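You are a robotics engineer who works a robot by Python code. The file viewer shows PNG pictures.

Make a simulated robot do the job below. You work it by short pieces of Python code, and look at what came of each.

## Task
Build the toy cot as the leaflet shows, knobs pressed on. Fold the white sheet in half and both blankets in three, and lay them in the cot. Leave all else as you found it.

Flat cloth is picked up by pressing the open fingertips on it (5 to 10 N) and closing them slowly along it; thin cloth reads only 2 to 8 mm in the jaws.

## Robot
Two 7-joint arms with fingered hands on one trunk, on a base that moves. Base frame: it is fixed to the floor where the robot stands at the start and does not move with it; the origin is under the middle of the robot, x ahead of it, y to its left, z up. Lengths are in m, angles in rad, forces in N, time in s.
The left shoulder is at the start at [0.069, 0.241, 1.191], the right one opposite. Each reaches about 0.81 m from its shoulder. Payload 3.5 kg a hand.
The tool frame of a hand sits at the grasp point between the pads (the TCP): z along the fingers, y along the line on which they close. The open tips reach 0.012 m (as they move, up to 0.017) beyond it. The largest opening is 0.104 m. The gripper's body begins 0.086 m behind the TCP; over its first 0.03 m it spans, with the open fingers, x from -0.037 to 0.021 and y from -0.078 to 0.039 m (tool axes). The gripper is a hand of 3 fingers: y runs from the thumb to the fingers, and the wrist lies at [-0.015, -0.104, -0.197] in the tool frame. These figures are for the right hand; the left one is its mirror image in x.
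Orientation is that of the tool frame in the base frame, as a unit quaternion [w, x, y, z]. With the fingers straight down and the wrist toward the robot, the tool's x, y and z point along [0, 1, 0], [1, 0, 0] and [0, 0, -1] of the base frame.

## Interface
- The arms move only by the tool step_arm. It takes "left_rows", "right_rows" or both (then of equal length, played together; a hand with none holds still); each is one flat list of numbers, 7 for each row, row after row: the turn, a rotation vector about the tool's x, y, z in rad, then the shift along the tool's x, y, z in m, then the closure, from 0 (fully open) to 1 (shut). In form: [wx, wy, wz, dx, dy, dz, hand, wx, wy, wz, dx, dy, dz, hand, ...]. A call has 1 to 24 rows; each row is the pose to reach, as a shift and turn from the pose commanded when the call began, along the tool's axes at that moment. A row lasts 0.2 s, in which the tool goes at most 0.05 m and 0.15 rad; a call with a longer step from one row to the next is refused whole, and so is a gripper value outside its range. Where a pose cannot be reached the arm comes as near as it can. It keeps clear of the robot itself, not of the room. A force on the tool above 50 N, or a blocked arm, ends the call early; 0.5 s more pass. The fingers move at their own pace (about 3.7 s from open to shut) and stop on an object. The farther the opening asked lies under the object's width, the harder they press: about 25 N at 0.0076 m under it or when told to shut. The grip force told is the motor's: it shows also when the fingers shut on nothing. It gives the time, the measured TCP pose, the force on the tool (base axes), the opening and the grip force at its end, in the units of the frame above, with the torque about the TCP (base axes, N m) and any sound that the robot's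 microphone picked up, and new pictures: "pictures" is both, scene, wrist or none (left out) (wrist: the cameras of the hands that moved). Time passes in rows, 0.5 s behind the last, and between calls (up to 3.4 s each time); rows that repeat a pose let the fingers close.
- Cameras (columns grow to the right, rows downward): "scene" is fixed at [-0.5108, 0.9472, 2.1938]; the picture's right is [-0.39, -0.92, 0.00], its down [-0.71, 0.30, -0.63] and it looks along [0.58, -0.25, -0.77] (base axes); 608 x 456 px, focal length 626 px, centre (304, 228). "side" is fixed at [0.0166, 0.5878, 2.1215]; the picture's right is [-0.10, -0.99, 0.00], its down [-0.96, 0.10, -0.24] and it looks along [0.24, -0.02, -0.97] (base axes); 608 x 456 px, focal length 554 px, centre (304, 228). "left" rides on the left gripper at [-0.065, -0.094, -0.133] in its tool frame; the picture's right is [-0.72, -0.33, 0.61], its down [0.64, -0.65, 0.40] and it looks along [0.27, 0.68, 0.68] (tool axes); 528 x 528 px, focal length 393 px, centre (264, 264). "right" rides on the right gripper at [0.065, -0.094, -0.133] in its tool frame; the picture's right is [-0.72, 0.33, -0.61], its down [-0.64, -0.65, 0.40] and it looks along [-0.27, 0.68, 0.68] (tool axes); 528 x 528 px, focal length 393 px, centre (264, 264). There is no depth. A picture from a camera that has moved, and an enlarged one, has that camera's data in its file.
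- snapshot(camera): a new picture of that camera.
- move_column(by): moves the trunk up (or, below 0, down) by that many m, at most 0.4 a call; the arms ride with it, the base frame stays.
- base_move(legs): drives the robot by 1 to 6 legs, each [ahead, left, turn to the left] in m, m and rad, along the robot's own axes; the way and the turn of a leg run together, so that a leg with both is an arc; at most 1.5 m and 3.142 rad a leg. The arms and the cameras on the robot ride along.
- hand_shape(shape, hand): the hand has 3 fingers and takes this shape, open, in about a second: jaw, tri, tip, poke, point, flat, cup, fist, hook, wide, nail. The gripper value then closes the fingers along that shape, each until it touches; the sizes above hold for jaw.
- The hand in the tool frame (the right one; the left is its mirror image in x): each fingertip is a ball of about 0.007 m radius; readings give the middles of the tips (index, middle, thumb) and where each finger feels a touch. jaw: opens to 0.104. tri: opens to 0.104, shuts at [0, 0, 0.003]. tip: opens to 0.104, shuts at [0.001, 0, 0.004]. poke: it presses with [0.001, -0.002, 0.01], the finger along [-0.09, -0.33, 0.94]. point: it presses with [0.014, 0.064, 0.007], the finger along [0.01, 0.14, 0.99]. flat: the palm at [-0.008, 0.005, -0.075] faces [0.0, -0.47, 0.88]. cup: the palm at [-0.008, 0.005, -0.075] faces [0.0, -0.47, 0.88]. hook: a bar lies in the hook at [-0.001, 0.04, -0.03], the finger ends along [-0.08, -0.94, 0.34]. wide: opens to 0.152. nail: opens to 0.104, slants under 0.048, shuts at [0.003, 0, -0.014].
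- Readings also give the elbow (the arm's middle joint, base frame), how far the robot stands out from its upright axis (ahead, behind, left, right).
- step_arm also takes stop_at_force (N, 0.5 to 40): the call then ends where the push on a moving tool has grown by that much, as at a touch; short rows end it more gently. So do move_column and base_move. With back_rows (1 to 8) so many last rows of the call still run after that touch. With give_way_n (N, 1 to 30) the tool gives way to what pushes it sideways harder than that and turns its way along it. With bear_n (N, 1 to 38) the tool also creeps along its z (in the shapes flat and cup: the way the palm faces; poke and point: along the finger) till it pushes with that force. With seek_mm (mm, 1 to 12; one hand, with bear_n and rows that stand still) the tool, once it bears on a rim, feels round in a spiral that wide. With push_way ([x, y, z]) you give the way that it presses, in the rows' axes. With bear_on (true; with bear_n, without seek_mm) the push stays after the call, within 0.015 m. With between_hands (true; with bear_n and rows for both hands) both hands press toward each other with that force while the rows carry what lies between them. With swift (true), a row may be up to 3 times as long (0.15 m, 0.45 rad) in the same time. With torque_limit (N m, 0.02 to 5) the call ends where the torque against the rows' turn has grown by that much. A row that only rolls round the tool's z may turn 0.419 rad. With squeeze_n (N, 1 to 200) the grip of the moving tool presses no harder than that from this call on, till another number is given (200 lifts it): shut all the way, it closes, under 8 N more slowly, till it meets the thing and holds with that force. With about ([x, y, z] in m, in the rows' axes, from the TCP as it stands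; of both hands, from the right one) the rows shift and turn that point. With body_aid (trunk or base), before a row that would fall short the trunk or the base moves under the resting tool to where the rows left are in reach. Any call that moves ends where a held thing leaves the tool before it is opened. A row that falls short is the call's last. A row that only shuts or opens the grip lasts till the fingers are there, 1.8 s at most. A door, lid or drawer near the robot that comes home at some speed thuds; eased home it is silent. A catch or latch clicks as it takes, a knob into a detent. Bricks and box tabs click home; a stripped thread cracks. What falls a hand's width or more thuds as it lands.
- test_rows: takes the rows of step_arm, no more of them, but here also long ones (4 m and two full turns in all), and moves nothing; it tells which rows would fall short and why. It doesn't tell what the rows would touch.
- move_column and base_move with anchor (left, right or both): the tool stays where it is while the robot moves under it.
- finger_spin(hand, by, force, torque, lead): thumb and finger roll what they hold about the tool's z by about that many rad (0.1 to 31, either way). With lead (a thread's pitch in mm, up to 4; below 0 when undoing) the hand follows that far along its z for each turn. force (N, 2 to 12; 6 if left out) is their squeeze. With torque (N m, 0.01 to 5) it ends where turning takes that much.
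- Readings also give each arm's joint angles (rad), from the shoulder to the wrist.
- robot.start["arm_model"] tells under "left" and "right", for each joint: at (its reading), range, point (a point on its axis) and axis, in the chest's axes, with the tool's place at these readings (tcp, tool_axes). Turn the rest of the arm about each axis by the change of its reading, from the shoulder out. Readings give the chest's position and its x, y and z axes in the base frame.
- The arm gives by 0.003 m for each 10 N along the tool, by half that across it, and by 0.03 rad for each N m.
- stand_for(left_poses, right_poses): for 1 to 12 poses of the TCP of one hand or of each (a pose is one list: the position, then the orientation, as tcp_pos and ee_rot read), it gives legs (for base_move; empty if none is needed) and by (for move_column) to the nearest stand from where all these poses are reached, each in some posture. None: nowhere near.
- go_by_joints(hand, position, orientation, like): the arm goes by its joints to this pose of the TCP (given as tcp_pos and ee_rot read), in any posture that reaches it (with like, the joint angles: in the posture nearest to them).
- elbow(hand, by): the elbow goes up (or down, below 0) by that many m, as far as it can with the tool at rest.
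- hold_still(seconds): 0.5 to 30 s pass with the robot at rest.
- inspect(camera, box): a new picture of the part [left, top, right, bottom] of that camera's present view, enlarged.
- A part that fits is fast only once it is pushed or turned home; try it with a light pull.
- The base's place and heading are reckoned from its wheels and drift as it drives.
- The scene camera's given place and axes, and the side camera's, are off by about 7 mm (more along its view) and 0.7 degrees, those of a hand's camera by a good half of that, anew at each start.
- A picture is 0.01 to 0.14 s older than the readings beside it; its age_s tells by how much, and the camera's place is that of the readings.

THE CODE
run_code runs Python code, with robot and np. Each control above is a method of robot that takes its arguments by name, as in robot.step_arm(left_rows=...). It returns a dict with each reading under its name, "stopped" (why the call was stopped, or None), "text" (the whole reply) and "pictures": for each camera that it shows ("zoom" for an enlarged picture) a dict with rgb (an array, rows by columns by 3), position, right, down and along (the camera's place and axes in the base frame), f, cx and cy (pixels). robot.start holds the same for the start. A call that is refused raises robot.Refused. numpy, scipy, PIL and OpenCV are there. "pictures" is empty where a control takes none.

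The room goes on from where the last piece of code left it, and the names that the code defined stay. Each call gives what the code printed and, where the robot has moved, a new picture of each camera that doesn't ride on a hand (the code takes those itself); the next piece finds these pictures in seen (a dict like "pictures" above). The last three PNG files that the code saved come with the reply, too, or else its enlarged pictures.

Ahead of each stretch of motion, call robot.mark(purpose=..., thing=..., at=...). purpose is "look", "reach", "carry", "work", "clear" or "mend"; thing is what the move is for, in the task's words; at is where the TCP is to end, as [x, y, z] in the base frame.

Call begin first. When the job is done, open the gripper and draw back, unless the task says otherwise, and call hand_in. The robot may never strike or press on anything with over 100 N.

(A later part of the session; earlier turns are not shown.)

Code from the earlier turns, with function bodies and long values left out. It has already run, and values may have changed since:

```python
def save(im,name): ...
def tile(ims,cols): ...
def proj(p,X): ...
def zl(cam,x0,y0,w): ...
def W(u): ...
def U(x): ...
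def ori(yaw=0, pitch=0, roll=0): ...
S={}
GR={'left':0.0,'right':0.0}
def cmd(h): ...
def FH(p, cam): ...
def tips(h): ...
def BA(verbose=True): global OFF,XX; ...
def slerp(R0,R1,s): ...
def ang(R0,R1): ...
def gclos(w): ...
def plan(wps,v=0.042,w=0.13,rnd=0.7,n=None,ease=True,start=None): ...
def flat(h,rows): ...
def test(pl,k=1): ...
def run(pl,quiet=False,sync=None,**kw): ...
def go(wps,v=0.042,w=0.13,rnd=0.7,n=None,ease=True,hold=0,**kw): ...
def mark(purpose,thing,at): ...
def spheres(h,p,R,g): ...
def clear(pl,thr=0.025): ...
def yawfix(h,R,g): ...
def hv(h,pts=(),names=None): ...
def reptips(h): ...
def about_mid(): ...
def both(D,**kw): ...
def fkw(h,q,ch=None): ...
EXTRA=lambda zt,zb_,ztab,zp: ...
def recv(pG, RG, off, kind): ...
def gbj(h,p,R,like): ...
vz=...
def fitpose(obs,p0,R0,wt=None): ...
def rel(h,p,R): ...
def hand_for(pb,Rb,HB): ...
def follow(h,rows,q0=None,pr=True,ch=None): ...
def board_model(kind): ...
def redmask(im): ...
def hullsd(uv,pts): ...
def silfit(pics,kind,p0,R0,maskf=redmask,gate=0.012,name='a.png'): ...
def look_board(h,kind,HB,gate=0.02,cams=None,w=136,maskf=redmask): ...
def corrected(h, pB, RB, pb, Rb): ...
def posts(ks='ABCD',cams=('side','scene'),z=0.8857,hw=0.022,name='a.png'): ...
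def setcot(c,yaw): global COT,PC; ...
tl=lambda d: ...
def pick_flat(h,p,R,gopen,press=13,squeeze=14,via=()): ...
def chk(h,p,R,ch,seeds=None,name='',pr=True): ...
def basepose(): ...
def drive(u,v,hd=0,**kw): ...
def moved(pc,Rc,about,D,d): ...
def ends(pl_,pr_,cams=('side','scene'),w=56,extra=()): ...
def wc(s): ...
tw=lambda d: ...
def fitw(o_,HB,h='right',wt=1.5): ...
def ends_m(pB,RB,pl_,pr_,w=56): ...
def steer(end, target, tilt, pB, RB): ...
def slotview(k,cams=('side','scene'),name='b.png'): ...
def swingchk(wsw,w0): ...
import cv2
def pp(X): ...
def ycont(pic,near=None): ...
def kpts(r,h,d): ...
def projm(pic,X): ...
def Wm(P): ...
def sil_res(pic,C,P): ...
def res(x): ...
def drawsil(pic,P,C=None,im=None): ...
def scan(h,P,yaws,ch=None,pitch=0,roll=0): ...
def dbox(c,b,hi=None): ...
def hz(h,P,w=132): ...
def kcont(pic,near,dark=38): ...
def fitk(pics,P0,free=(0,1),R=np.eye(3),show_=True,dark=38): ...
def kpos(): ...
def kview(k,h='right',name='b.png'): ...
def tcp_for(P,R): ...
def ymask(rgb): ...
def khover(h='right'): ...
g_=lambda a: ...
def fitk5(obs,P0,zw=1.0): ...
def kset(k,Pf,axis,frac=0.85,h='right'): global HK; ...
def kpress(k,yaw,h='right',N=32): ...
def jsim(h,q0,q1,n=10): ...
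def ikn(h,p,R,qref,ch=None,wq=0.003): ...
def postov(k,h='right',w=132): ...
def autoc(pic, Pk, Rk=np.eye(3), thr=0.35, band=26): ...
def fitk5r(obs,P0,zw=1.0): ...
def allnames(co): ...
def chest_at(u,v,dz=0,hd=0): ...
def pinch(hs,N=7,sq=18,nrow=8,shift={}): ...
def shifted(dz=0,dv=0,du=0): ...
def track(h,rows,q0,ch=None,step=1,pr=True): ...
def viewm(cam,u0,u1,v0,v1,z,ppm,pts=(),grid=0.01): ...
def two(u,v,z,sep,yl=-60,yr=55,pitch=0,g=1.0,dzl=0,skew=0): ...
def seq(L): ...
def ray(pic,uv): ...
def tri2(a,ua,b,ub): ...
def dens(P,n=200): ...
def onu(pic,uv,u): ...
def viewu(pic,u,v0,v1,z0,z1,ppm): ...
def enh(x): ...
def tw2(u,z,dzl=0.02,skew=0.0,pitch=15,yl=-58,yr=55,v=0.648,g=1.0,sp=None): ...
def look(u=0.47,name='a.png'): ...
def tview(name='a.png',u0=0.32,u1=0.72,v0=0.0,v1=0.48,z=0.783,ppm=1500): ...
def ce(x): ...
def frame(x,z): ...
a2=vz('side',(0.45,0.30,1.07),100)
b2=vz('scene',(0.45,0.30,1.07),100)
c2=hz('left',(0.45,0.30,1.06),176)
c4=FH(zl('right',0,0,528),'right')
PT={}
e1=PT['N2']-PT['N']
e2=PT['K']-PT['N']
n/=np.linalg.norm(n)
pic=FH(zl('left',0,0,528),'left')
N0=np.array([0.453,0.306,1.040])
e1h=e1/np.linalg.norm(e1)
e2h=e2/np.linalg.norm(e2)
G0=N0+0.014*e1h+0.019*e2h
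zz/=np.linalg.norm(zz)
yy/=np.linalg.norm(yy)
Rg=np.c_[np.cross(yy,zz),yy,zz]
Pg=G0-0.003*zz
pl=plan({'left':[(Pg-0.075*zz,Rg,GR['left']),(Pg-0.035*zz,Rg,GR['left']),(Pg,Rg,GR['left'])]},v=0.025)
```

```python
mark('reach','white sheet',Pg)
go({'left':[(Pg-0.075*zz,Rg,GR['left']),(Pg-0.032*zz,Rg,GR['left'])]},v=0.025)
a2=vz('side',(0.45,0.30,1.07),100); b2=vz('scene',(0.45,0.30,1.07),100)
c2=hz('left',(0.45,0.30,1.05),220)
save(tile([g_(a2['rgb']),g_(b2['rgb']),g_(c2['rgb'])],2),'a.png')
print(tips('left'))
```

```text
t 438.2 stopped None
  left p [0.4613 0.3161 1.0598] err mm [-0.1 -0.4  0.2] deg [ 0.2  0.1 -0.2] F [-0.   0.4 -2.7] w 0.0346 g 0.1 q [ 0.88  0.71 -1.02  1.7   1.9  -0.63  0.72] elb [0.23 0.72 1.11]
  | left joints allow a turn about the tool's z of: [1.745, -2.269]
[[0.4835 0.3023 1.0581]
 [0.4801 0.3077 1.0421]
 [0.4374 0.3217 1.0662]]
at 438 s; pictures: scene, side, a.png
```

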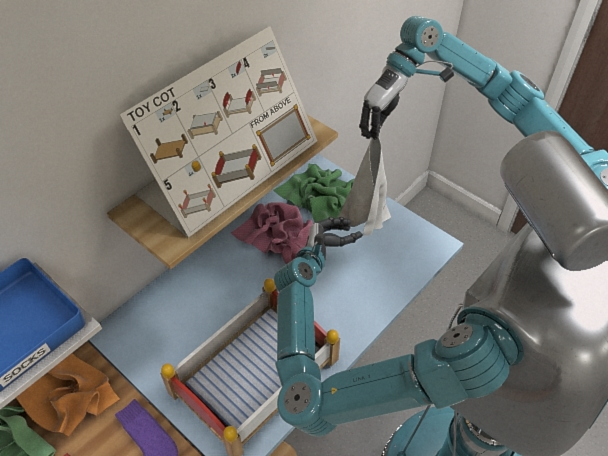

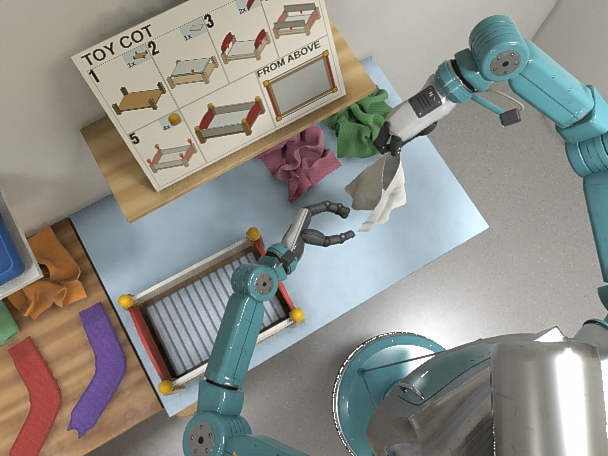

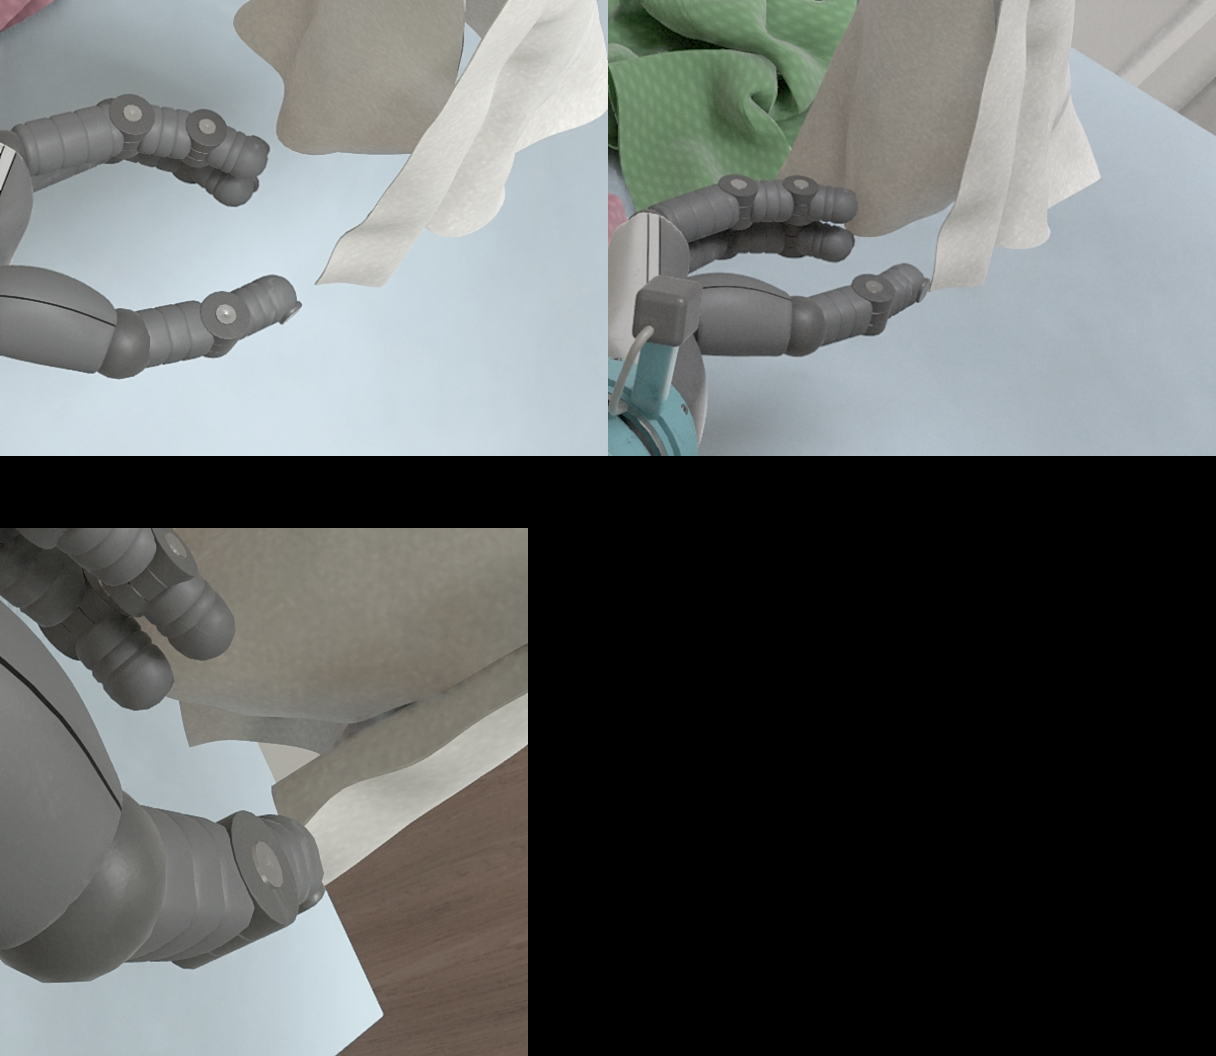

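```python
print(tri2(a2,(315,284),b2,(932-608,290)),tri2(a2,(384,287),b2,(981-608,288)))
ims=[]
for k in range(9):
    r=robot.hold_still(seconds=0.8)
    a3=vz('side',(0.45,0.30,1.07),100);ims.append(cv2.resize(g_(a3['rgb']),(405,304)))
save(tile(ims,3),'a.png')
```

```text
(array([0.4381, 0.302 , 1.0454]), np.float64(0.001122978105951703)) (array([0.4282, 0.281 , 1.0351]), np.float64(0.0011098964729381886))
at 445 s; pictures: scene, side, a.png
```

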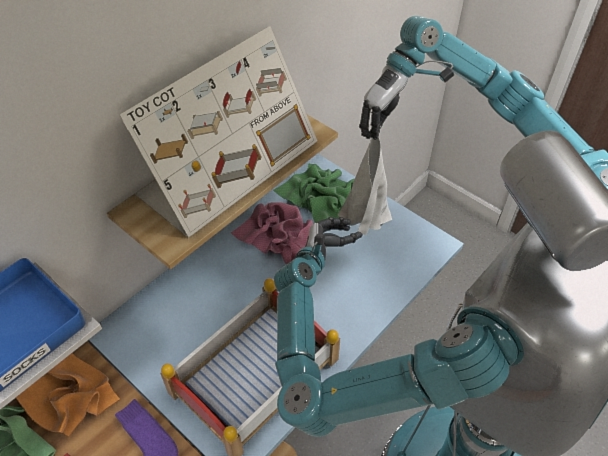

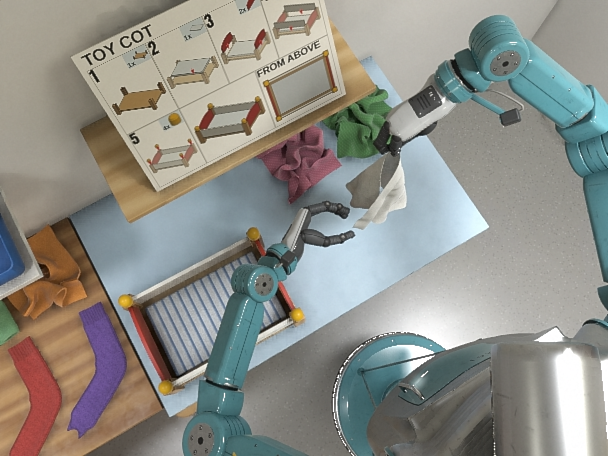

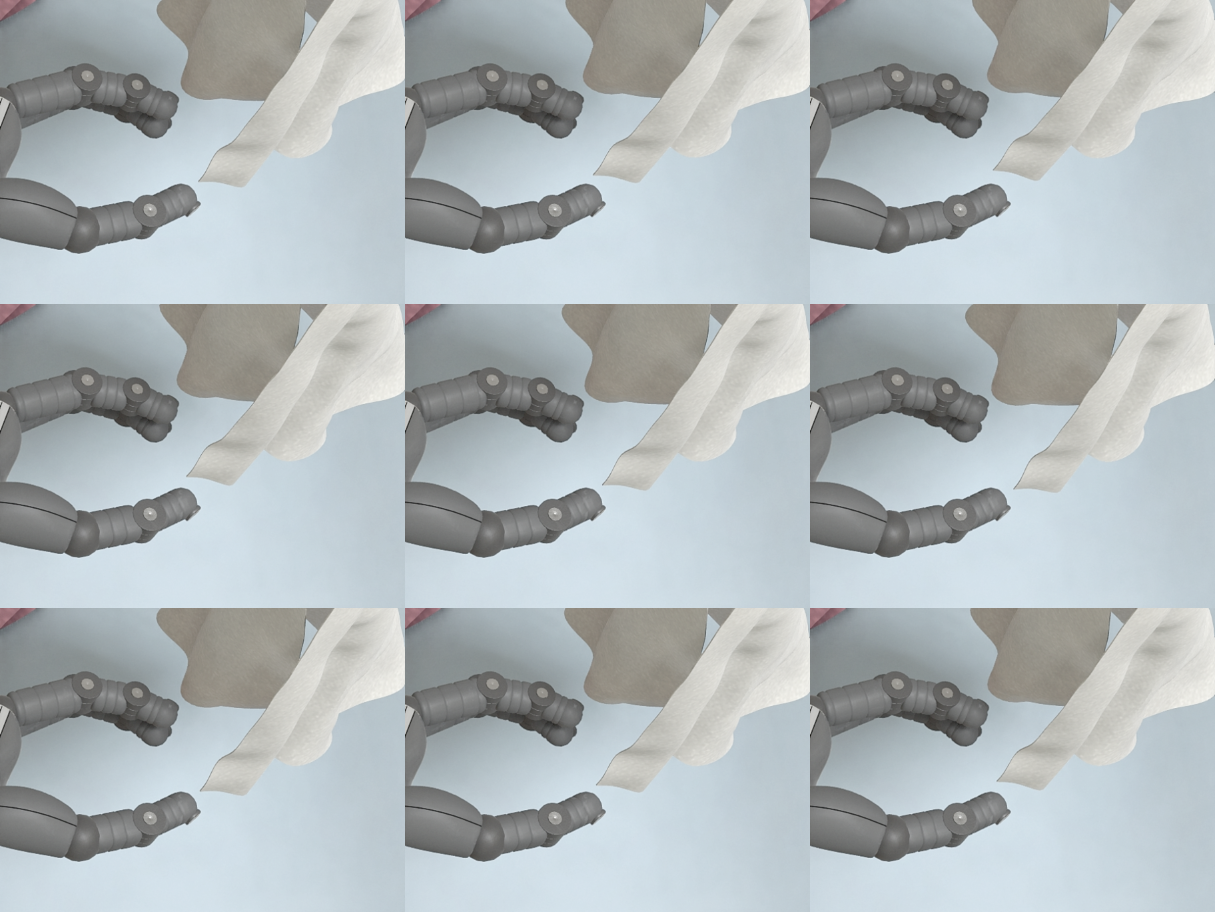

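```python
Pg2=Pg+np.array([-0.005,0.0,0.001])
mark('reach','white sheet',Pg2)
go({'left':[(Pg2-0.018*zz-0.002*yy,Rg,GR['left']),(Pg2,Rg,GR['left'])]},v=0.015)
a2=vz('side',(0.45,0.30,1.07),100); b2=vz('scene',(0.45,0.30,1.07),100)
c2=hz('left',(0.445,0.29,1.05),220)
save(tile([g_(a2['rgb']),g_(b2['rgb']),g_(c2['rgb'])],2),'a.png')
print(tips('left'))
```

```text
t 446.7 stopped None
  left p [0.4445 0.2871 1.0544] err mm [ 0.3 -0.5  0.2] deg [ 0.1 -0.  -0.1] F [ 0.3  1.3 -2.3] w 0.0346 g 0.1 q [ 0.89  0.68 -1.09  1.76  1.78 -0.54  0.85] elb [0.23 0.71 1.11]
  | left joints allow a turn about the tool's z of: [1.92, -2.443]
[[0.4668 0.2734 1.0527]
 [0.4634 0.2788 1.0367]
 [0.4206 0.2927 1.0607]]
at 447 s; pictures: scene, side, a.png
```

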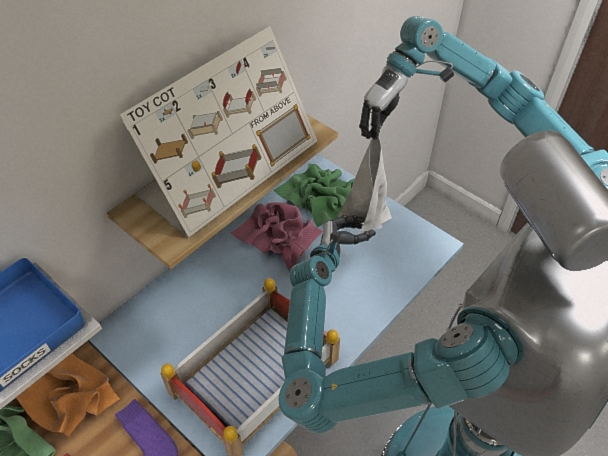

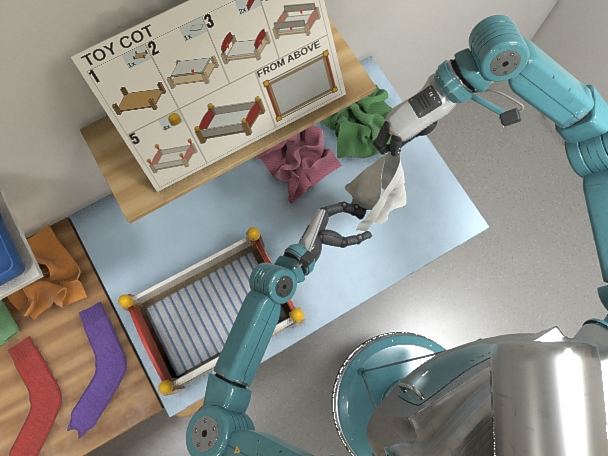

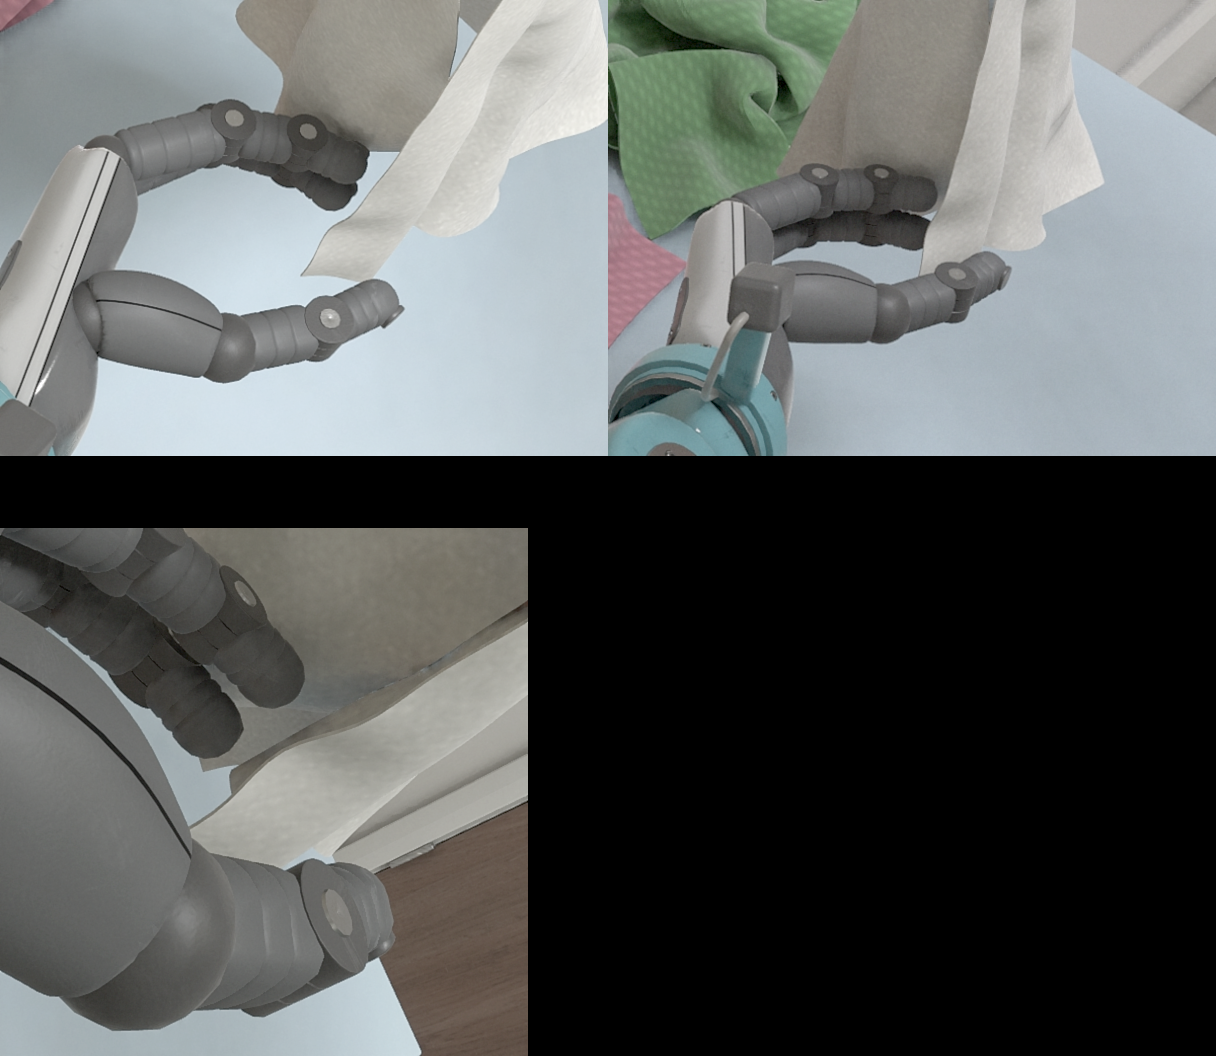

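```python
p,R=cmd('left')[:2]
p=p+0.002*zz
run({'left':[(p,R,1.0)]*6},squeeze_n=25)
a2=vz('side',(0.45,0.30,1.07),100); b2=vz('scene',(0.45,0.30,1.07),100)
c2=hz('left',(0.445,0.29,1.05),220)
save(tile([g_(a2['rgb']),g_(b2['rgb']),g_(c2['rgb'])],2),'a.png')
print(tips('left'))
```

```text
t 448.4 stopped None
  left p [0.4441 0.2856 1.0544] err mm [ 0.6 -0.3  0.6] deg [ 0.1 -0.  -0.1] F [-0.1  1.3 -2.5] w 0.0 g 13.0 q [ 0.89  0.68 -1.1   1.76  1.77 -0.54  0.86] elb [0.24 0.71 1.11]
  | left_mean force: [-0.29, 1.15, -2.36]
  | right_mean force: [-0.6, 0.13, -0.36]
  | left joints allow a turn about the tool's z of: [1.92, -2.443]
[[0.4476 0.2774 1.0575]
 [0.4426 0.2827 1.0429]
 [0.4358 0.2836 1.0554]]
at 449 s; pictures: scene, side, a.png
```

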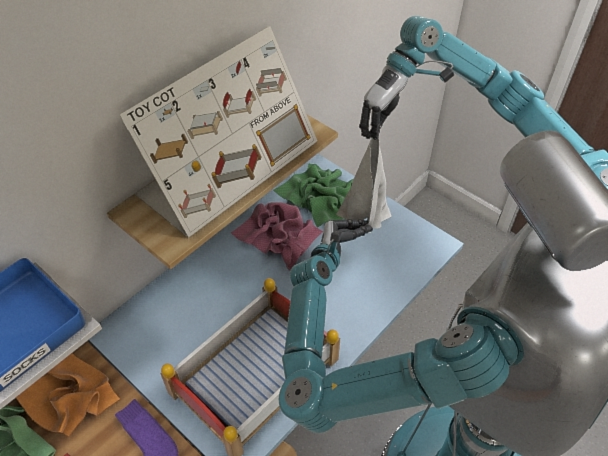

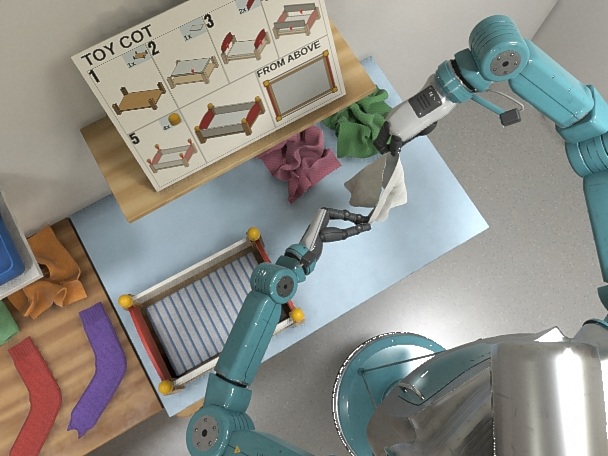

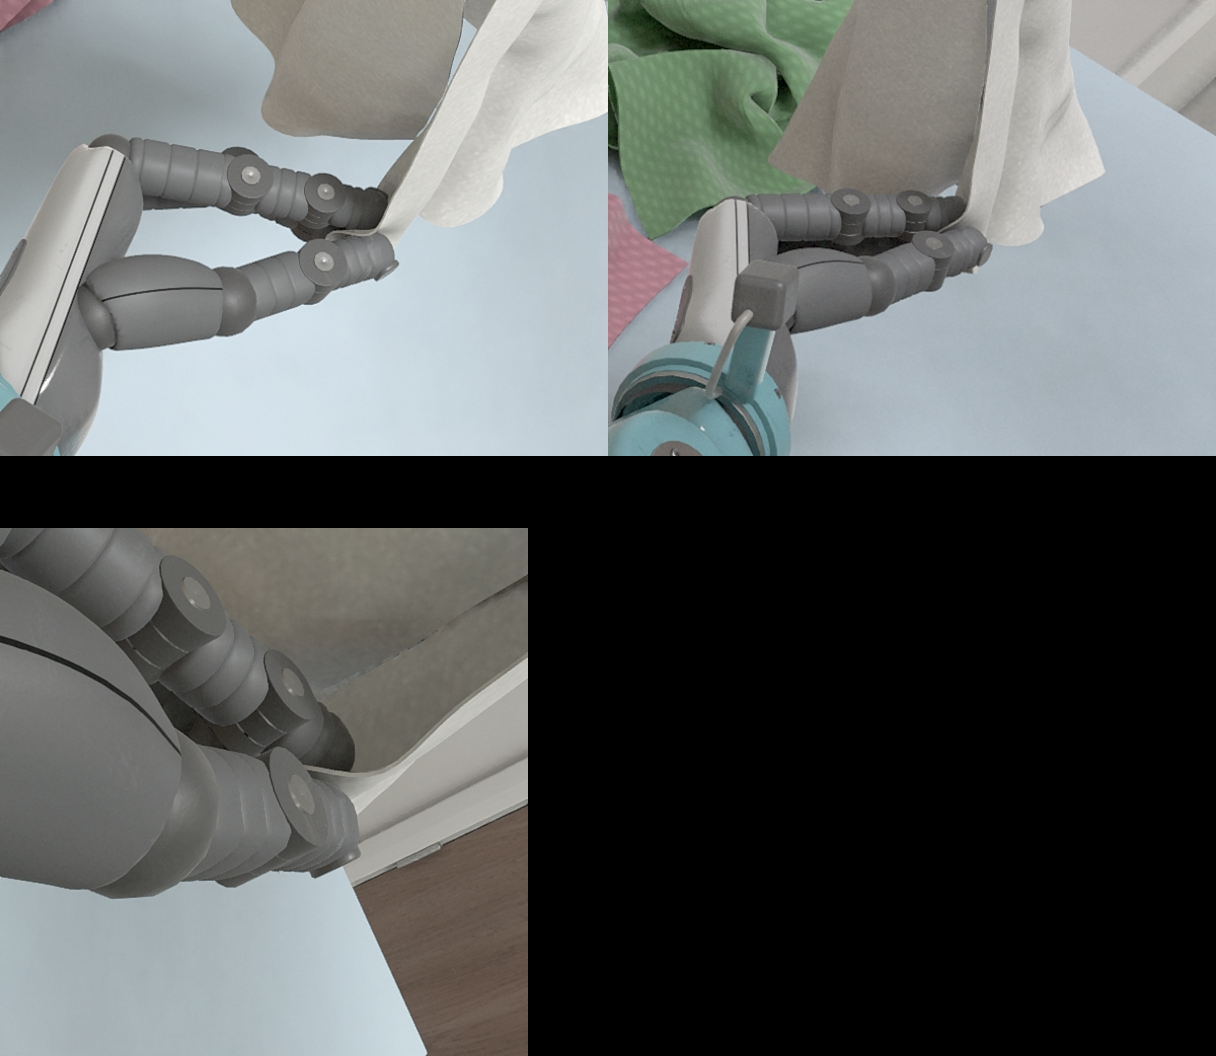

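```python
print(S['left_grip_force'] if 'left_grip_force' in S else [k for k in S.keys()])
pL,RL=cmd('left')[:2];pR,RR=cmd('right')[:2]
d0=pL-pR;m0=(pL+pR)/2;L0=np.linalg.norm(d0);print(L0)
d1=np.array([0,1.,0]);m1=np.array([0.46,0.29,1.20])
def arcw(n=5,Lend=0.225,RLf=ori(-15,10),RRf=ori(15,10)):
    a0=d0/L0;ang=np.arccos(a0@d1);wl=[];wr=[]
    for k in range(1,n+1):
        s=k/n
        d=(np.sin((1-s)*ang)*a0+np.sin(s*ang)*d1)/np.sin(ang)
        L=Lend+(L0-Lend)*(1-s)**3-0.008*np.sin(np.pi*s)
        m=m0+(m1-m0)*s
        wl.append((m+d*L/2,slerp(RL,RLf,s),1.0));wr.append((m-d*L/2,slerp(RR,RRf,s),1.0))
    return {'left':wl,'right':wr}
pl=plan(arcw(),v=0.03,w=0.12)
print(len(pl['left']));test(pl);clear(pl,0.03)
print([round(float(np.linalg.norm(a_[0]-b_[0])),3) for a_,b_ in zip(pl['left'],pl['right'])])
```

```text
['stopped', 'text', 't', 'left_tcp_pos', 'left_ee_rot', 'left_wrist_force', 'left_wrist_torque', 'left_width', 'left_grasp_force', 'left_shape', 'left_fingertips', 'left_joint angles', 'left_elbow', 'right_tcp_pos', 'right_ee_rot', 'right_wrist_force', 'right_wrist_torque', 'right_width', 'right_grasp_force', 'right_shape', 'right_fingertips', 'right_joint angles', 'right_elbow', 'trunk travel left (down, up)', 'robot x, y, heading', 'stands out', 'chest position', 'chest axes', 'arm_model', "left joints allow a turn about the tool's z of", "right joints allow a turn about the tool's z of", 'left_touch', 'stopped in row 6 (right hand)', 'left_mean force', 'right_mean force', 'right_touch', 'right hand out of reach, approached as far as the arm can', 'stopped in row 5 (right hand)', 'stopped in row 1 (right hand)', 'stopped in row 10 (left hand)', 'stopped in row 8 (right hand)', 'stopped in row 9 (right hand)', 'stopped in row 7 (right hand)', 'heard',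 'stopped in row 4 (right hand)', 'stopped in row 10 (right hand)', 'stopped in row 13 (left hand)']
0.23757260472554692
14
test: every row is in reach
left fingertips at the last pose, as now bent (base frame): [[0.251, 0.557, 1.196], [0.245, 0.571, 1.198], [0.24, 0.561, 1.195]]
right fingertips at the last pose, as now bent (base frame): [[0.33, 0.361, 1.198], [0.345, 0.356, 1.196], [0.337, 0.354, 1.198]]
rows 14 close: {}
[0.235, 0.23, 0.226, 0.223, 0.22, 0.218, 0.217, 0.217, 0.217, 0.218, 0.219, 0.221, 0.223, 0.225]
at 452 s; pictures: scene, side
```

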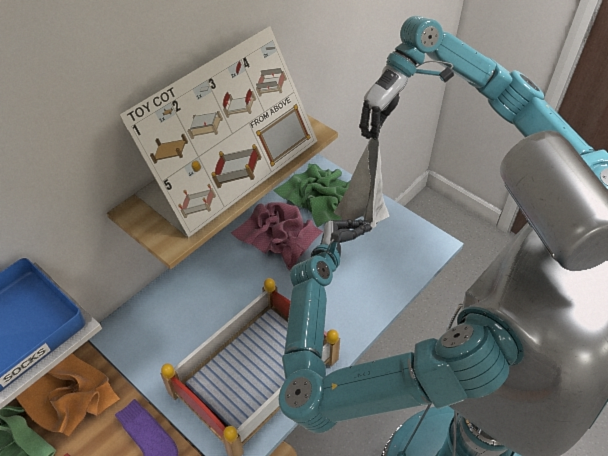

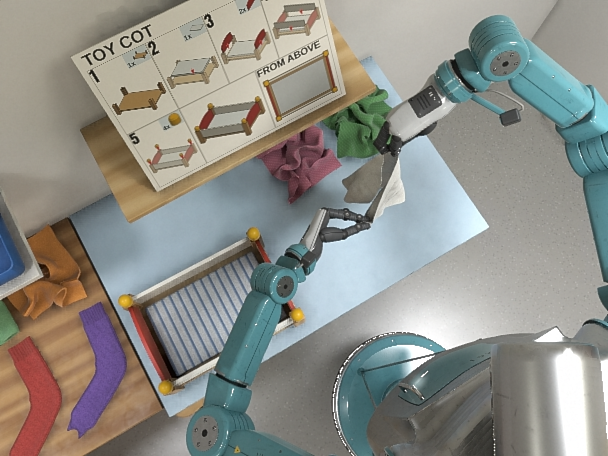

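```python
mark('work','white sheet',(0.46,0.4025,1.2))
pl=plan(arcw(),v=0.025,w=0.10)
run(pl)
a2=vz('side',(0.46,0.29,1.07),240); b2=vz('scene',(0.46,0.29,1.07),240)
save(tile([g_(a2['rgb']),g_(b2['rgb'])],2),'a.png')
save(tile([viewu(a2,0.46,0.1,0.48,0.88,1.26,1400),viewu(b2,0.46,0.1,0.48,0.88,1.26,1400)],2),'b.png')
```

```text
t 455.7 stopped None
  left p [0.4613 0.4022 1.2002] err mm [ 1.3 -0.3  0.2] deg [0.1 0.1 0. ] F [-0.7 -0.2 -0.7] w 0.0 g 25.0 q [ 1.72  0.72 -1.26  2.18  1.06 -1.52  1.16] elb [0.29 0.72 1.3 ]
  right p [0.4592 0.1771 1.2001] err mm [-0.8 -0.4  0.1] deg [-0.1  0.1  0.2] F [-0.4 -0.1  0.5] w 0.0 g 24.9 q [ 1.66  0.77 -1.19  2.21  1.06 -1.52  1.1 ] elb [ 0.28 -0.13  1.29]
  | left joints allow a turn about the tool's z of: [3.665, -2.443]
  | right joints allow a turn about the tool's z of: [2.618, -3.665]
at 456 s; pictures: scene, side, a.png, b.png
```

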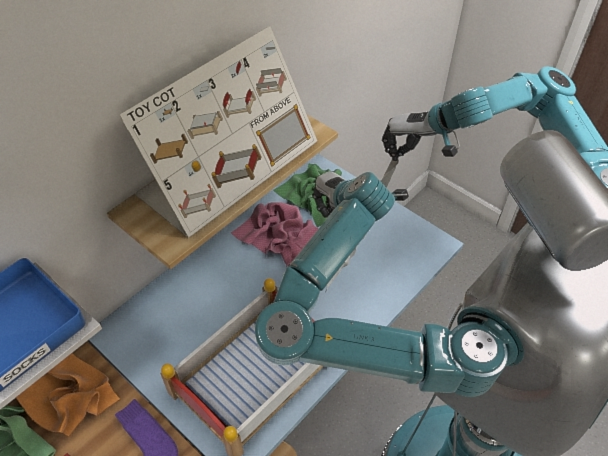

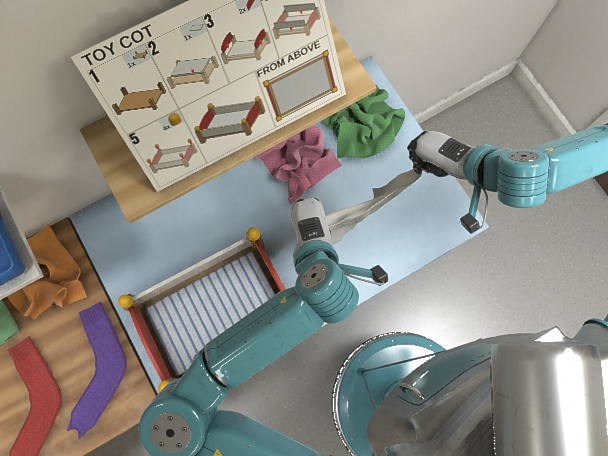

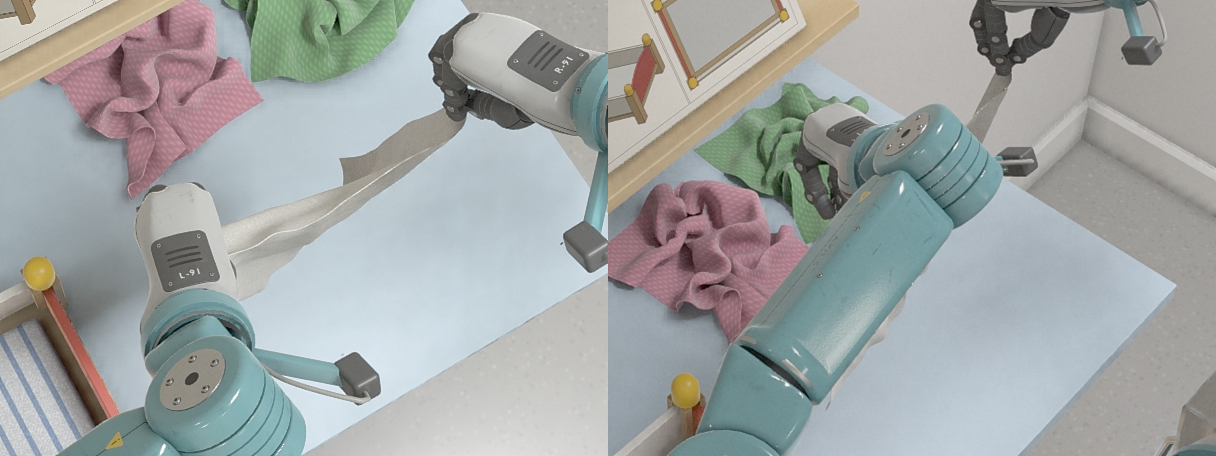

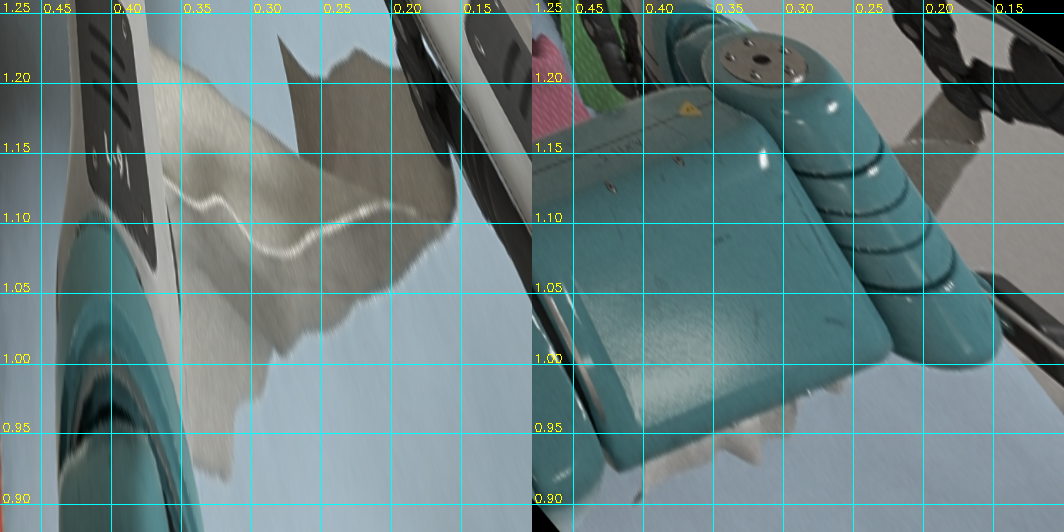

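```python
cl=FH(zl('left',0,0,528),'left');cr=FH(zl('right',0,0,528),'right')
save(tile([g_(cl['rgb']),g_(cr['rgb'])],2),'a.png')
save(tile([viewu(cl,0.46,0.1,0.48,0.88,1.26,1400),viewu(cr,0.46,0.1,0.48,0.88,1.26,1400)],2),'b.png')
a3=vz('side',(0.46,0.29,1.1),150);save(g_(a3['rgb']),'c.png')
```

```text
at 457 s; pictures: a.png, b.png, c.png
```

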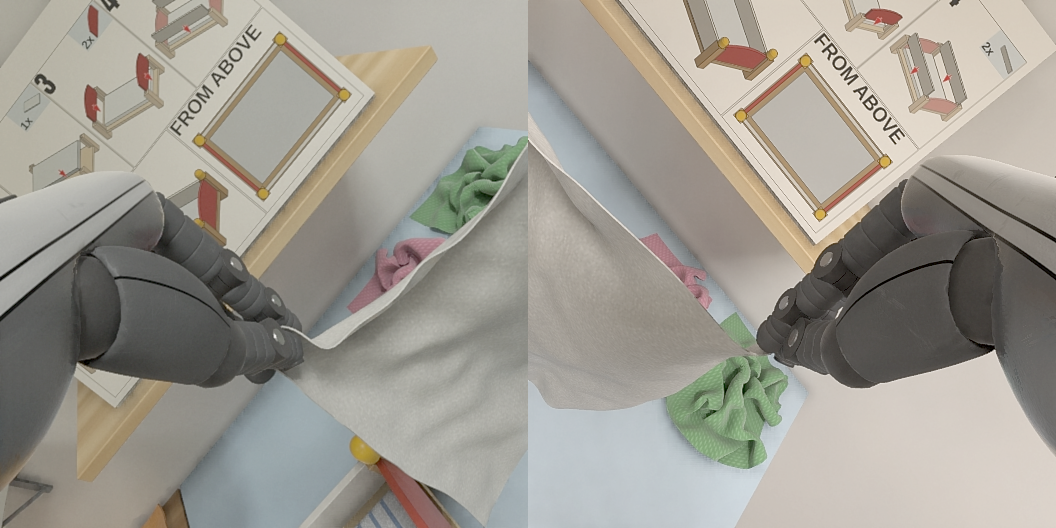

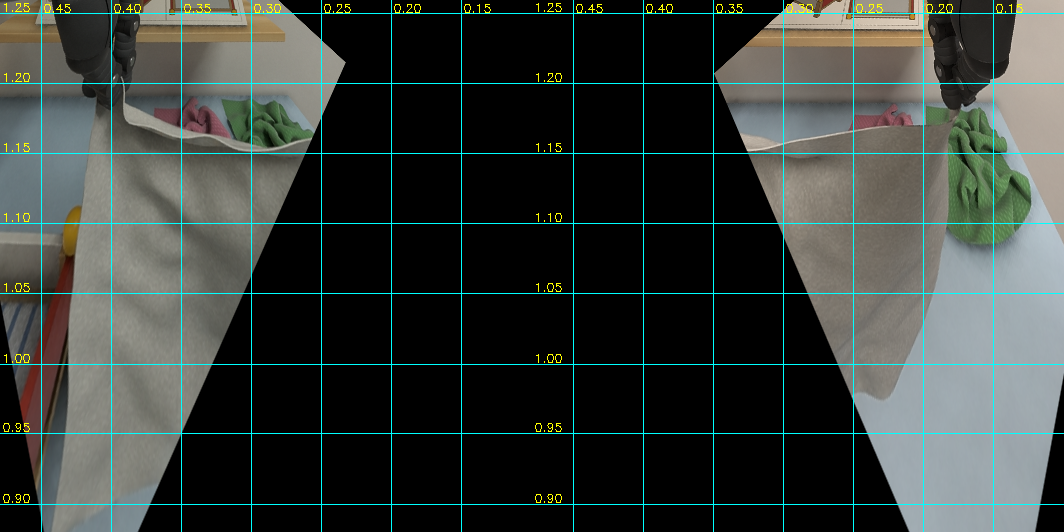

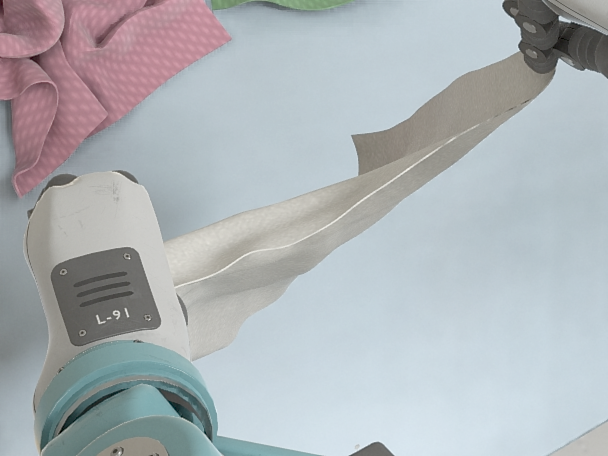

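```python
b3=vz('scene',(0.45,0.33,0.97),100);a3=vz('side',(0.46,0.29,1.1),150)
cl=FH(zl('left',352,352,176),'left')
cr=hz('right',(0.46,0.177,1.19),132)
save(tile([g_(a3['rgb']),g_(b3['rgb']),g_(cl['rgb']),g_(cr['rgb'])],2),'a.png')
o,d=ray(a3,(352,135))
for z in (0.9,0.93,0.96,1.0): print(U(o+d*(z-o[2])/d[2]))
print(U(o))
```

```text
[0.5325 0.1899 0.9   ]
[0.5259 0.1982 0.93  ]
[0.5193 0.2065 0.96  ]
[0.5105 0.2177 1.    ]
[0.2621 0.5318 2.1298]
at 457 s; pictures: a.png
```

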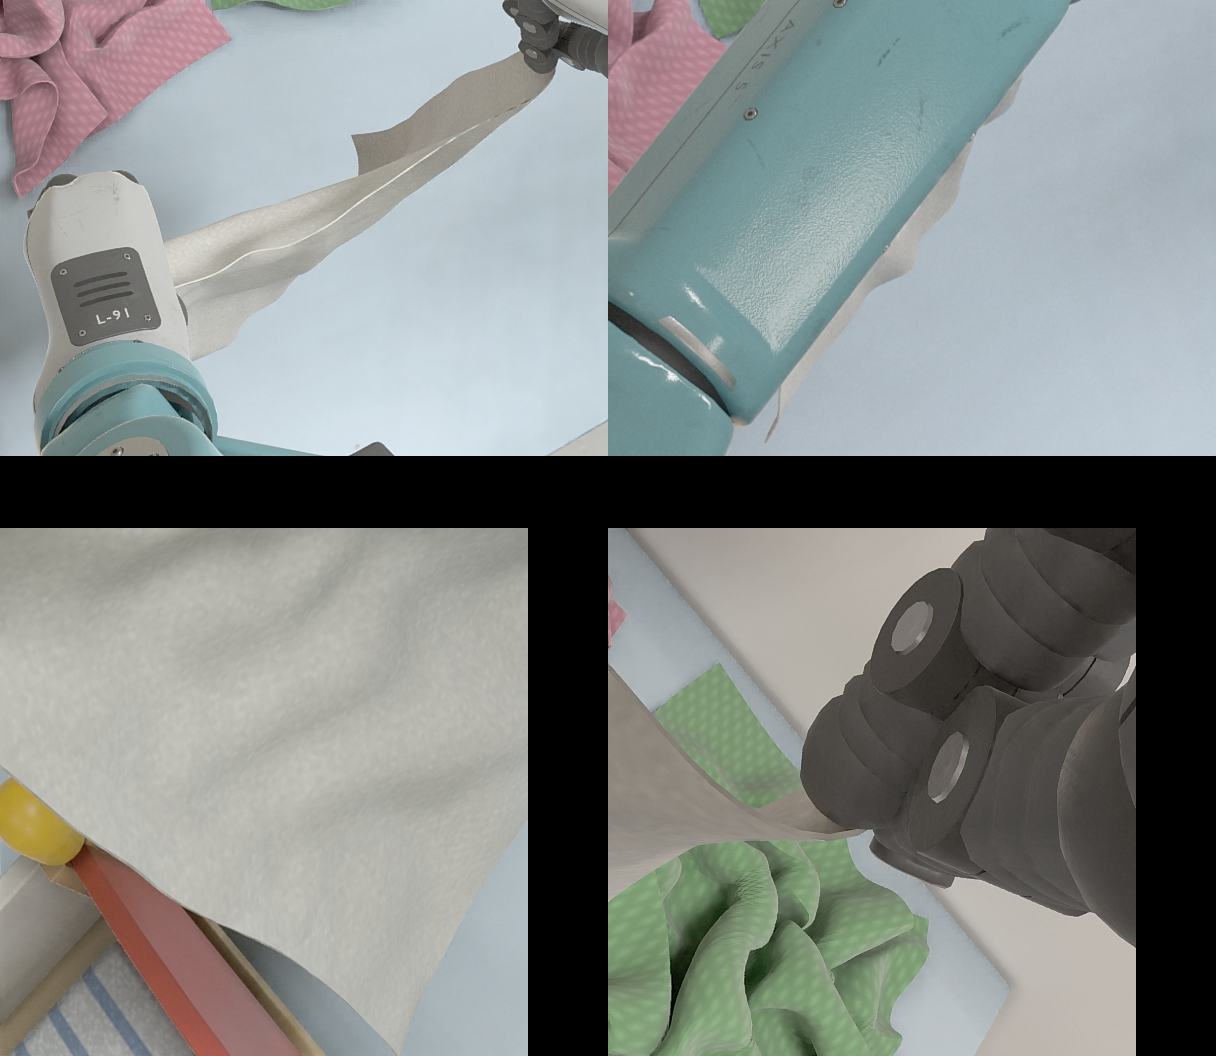

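```python
print(ori(0,0,20)[:,2],ori(0,20,0)[:,2])
def tw3(u,v,z,sp,pitch=10,rl=20,rr=20,yl=-10,yr=0,g=1.0,skew=0,dzl=0):
    # fingers lean inward by rl, rr degrees
    sg=np.sign(ori(0,0,20)[1,2])
    return {'left':(np.array([u-skew,v+sp/2,z+dzl]),ori(yl,pitch,-sg*rl),g),'right':(np.array([u+skew,v-sp/2,z]),ori(yr,pitch,sg*rr),g)}
w_=tw3(0.46,0.29,1.23,0.237);print(w_['left'][1][:,2],w_['right'][1][:,2])
pl=plan(seq([w_]),v=0.015,w=0.08);print(len(pl['left']));test(pl);clear(pl,0.03)
```

```text
[ 0.      0.342  -0.9397] [ 0.342   0.     -0.9397]
[ 0.1125 -0.3619 -0.9254] [ 0.1736  0.3368 -0.9254]
7
test: every row is in reach
left fingertips at the last pose, as now bent (base frame): [[0.251, 0.562, 1.229], [0.236, 0.577, 1.226], [0.241, 0.565, 1.227]]
right fingertips at the last pose, as now bent (base frame): [[0.331, 0.356, 1.23], [0.346, 0.352, 1.224], [0.338, 0.348, 1.226]]
rows 7 close: {}
at 457 s; pictures: scene, side
```

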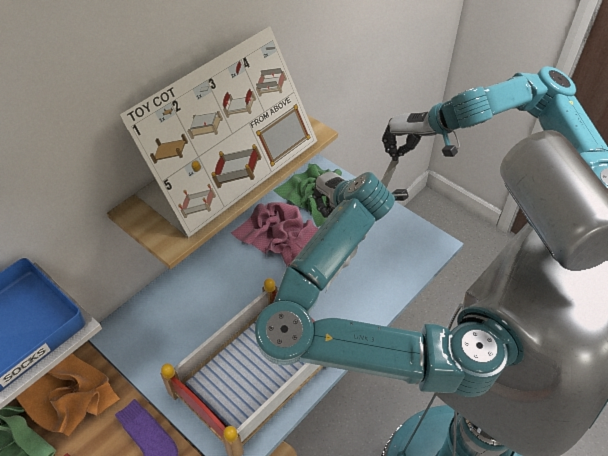

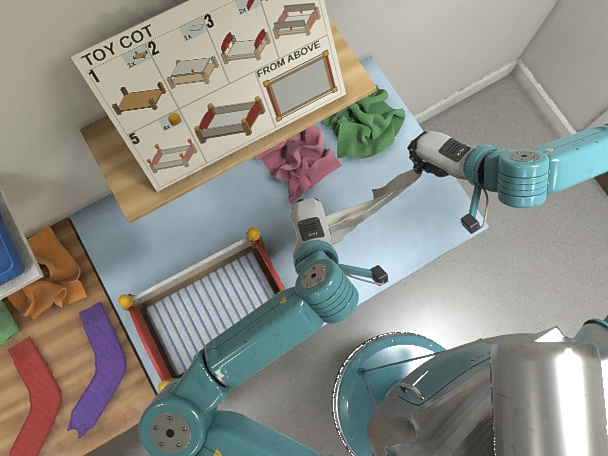

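```python
w_=tw3(0.46,0.29,1.23,0.240,rl=10,rr=12)
mark('work','white sheet',w_['left'][0])
go(seq([w_]),v=0.012,w=0.08)
def hang(u=0.46,v=0.29,z=1.23):
    cl=FH(zl('left',0,0,528),'left');cr=FH(zl('right',0,0,528),'right')
    A=viewu(cl,u,v-0.19,v+0.19,z-0.36,z+0.04,1400);B=viewu(cr,u,v-0.19,v+0.19,z-0.36,z+0.04,1400)
    a3=vz('side',(u,v,z-0.12),160)
    save(tile([A,B],2),'a.png');save(g_(a3['rgb']),'b.png')
    return cl,cr,a3
cl,cr,a3=hang()
```

```text
t 458.2 stopped None
  left p [0.4608 0.409  1.2299] err mm [ 0.8 -1.  -0.1] deg [ 0.3  0.2 -0.4] F [-0.2 -0.5 -1.1] w 0.0 g 24.8 q [ 1.73  0.78 -1.19  2.17  1.15 -1.48  1.25] elb [0.28 0.73 1.3 ]
  right p [0.4589 0.1696 1.2298] err mm [-1.1 -0.4 -0.2] deg [ 0.  -0.2  0. ] F [-0.6  0.4 -0.5] w 0.0 g 25.2 q [ 1.69  0.79 -1.13  2.22  1.08 -1.61  1.41] elb [ 0.27 -0.14  1.29]
  | left joints allow a turn about the tool's z of: [3.665, -2.618]
  | right joints allow a turn about the tool's z of: [2.443, -4.014]
at 458 s; pictures: scene, side, a.png, b.png
```

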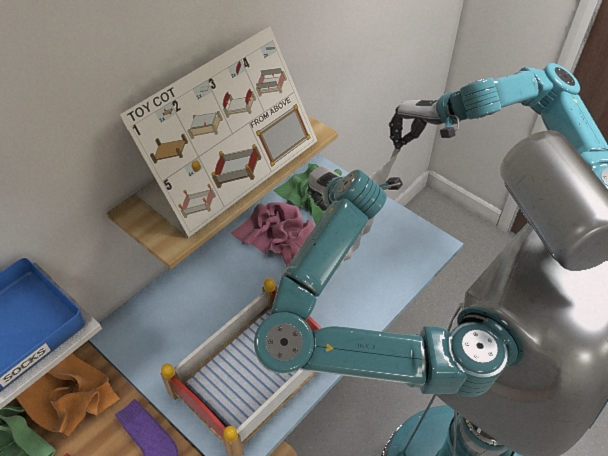

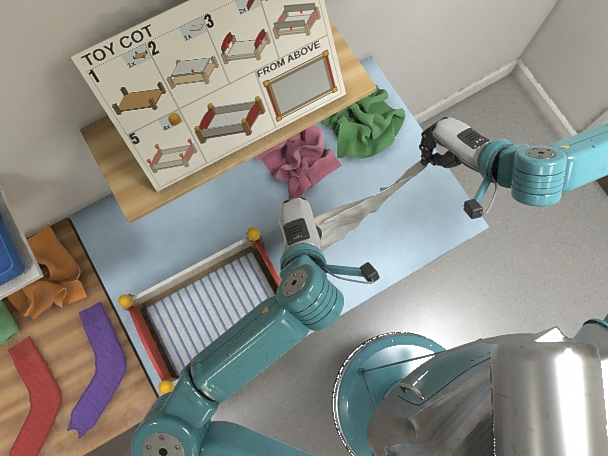

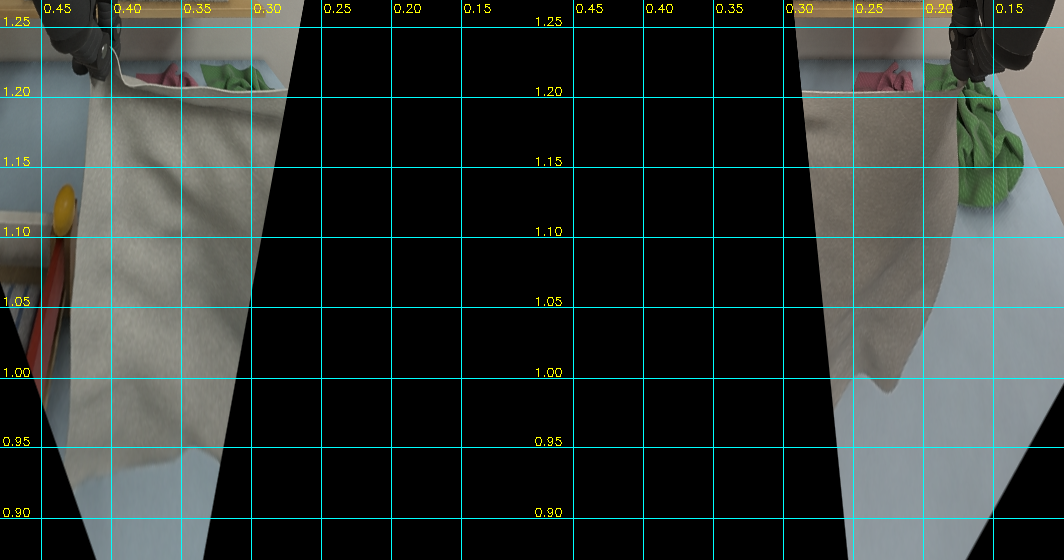

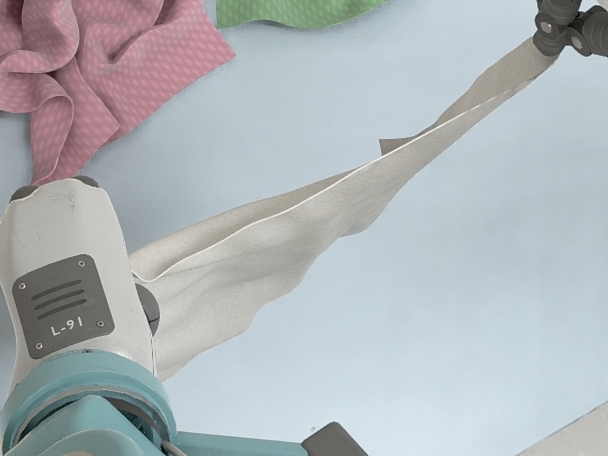

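```python
cr=FH(zl('right',0,0,528),'right')
c2=FH(zl('right',0,300,228),'right')
save(tile([g_(cr['rgb']),g_(c2['rgb'])],2),'a.png')
a3=vz('side',(0.46,0.29,1.11),160)
b3=vz('scene',(0.46,0.25,1.0),120)
save(tile([g_(a3['rgb']),g_(b3['rgb'])],2),'b.png')
o,d=ray(a3,(379,139))
for z in (0.93,0.96,1.0):
    P=U(o+d*(z-o[2])/d[2]);print(P,proj(c2,W(P)))
```

```text
[0.5203 0.1805 0.93  ] [275.9259 333.1636]
[0.5139 0.1893 0.96  ] [268.8243 311.4895]
[0.5053 0.201  1.    ] [257.7788 277.779 ]
at 459 s; pictures: a.png, b.png
```

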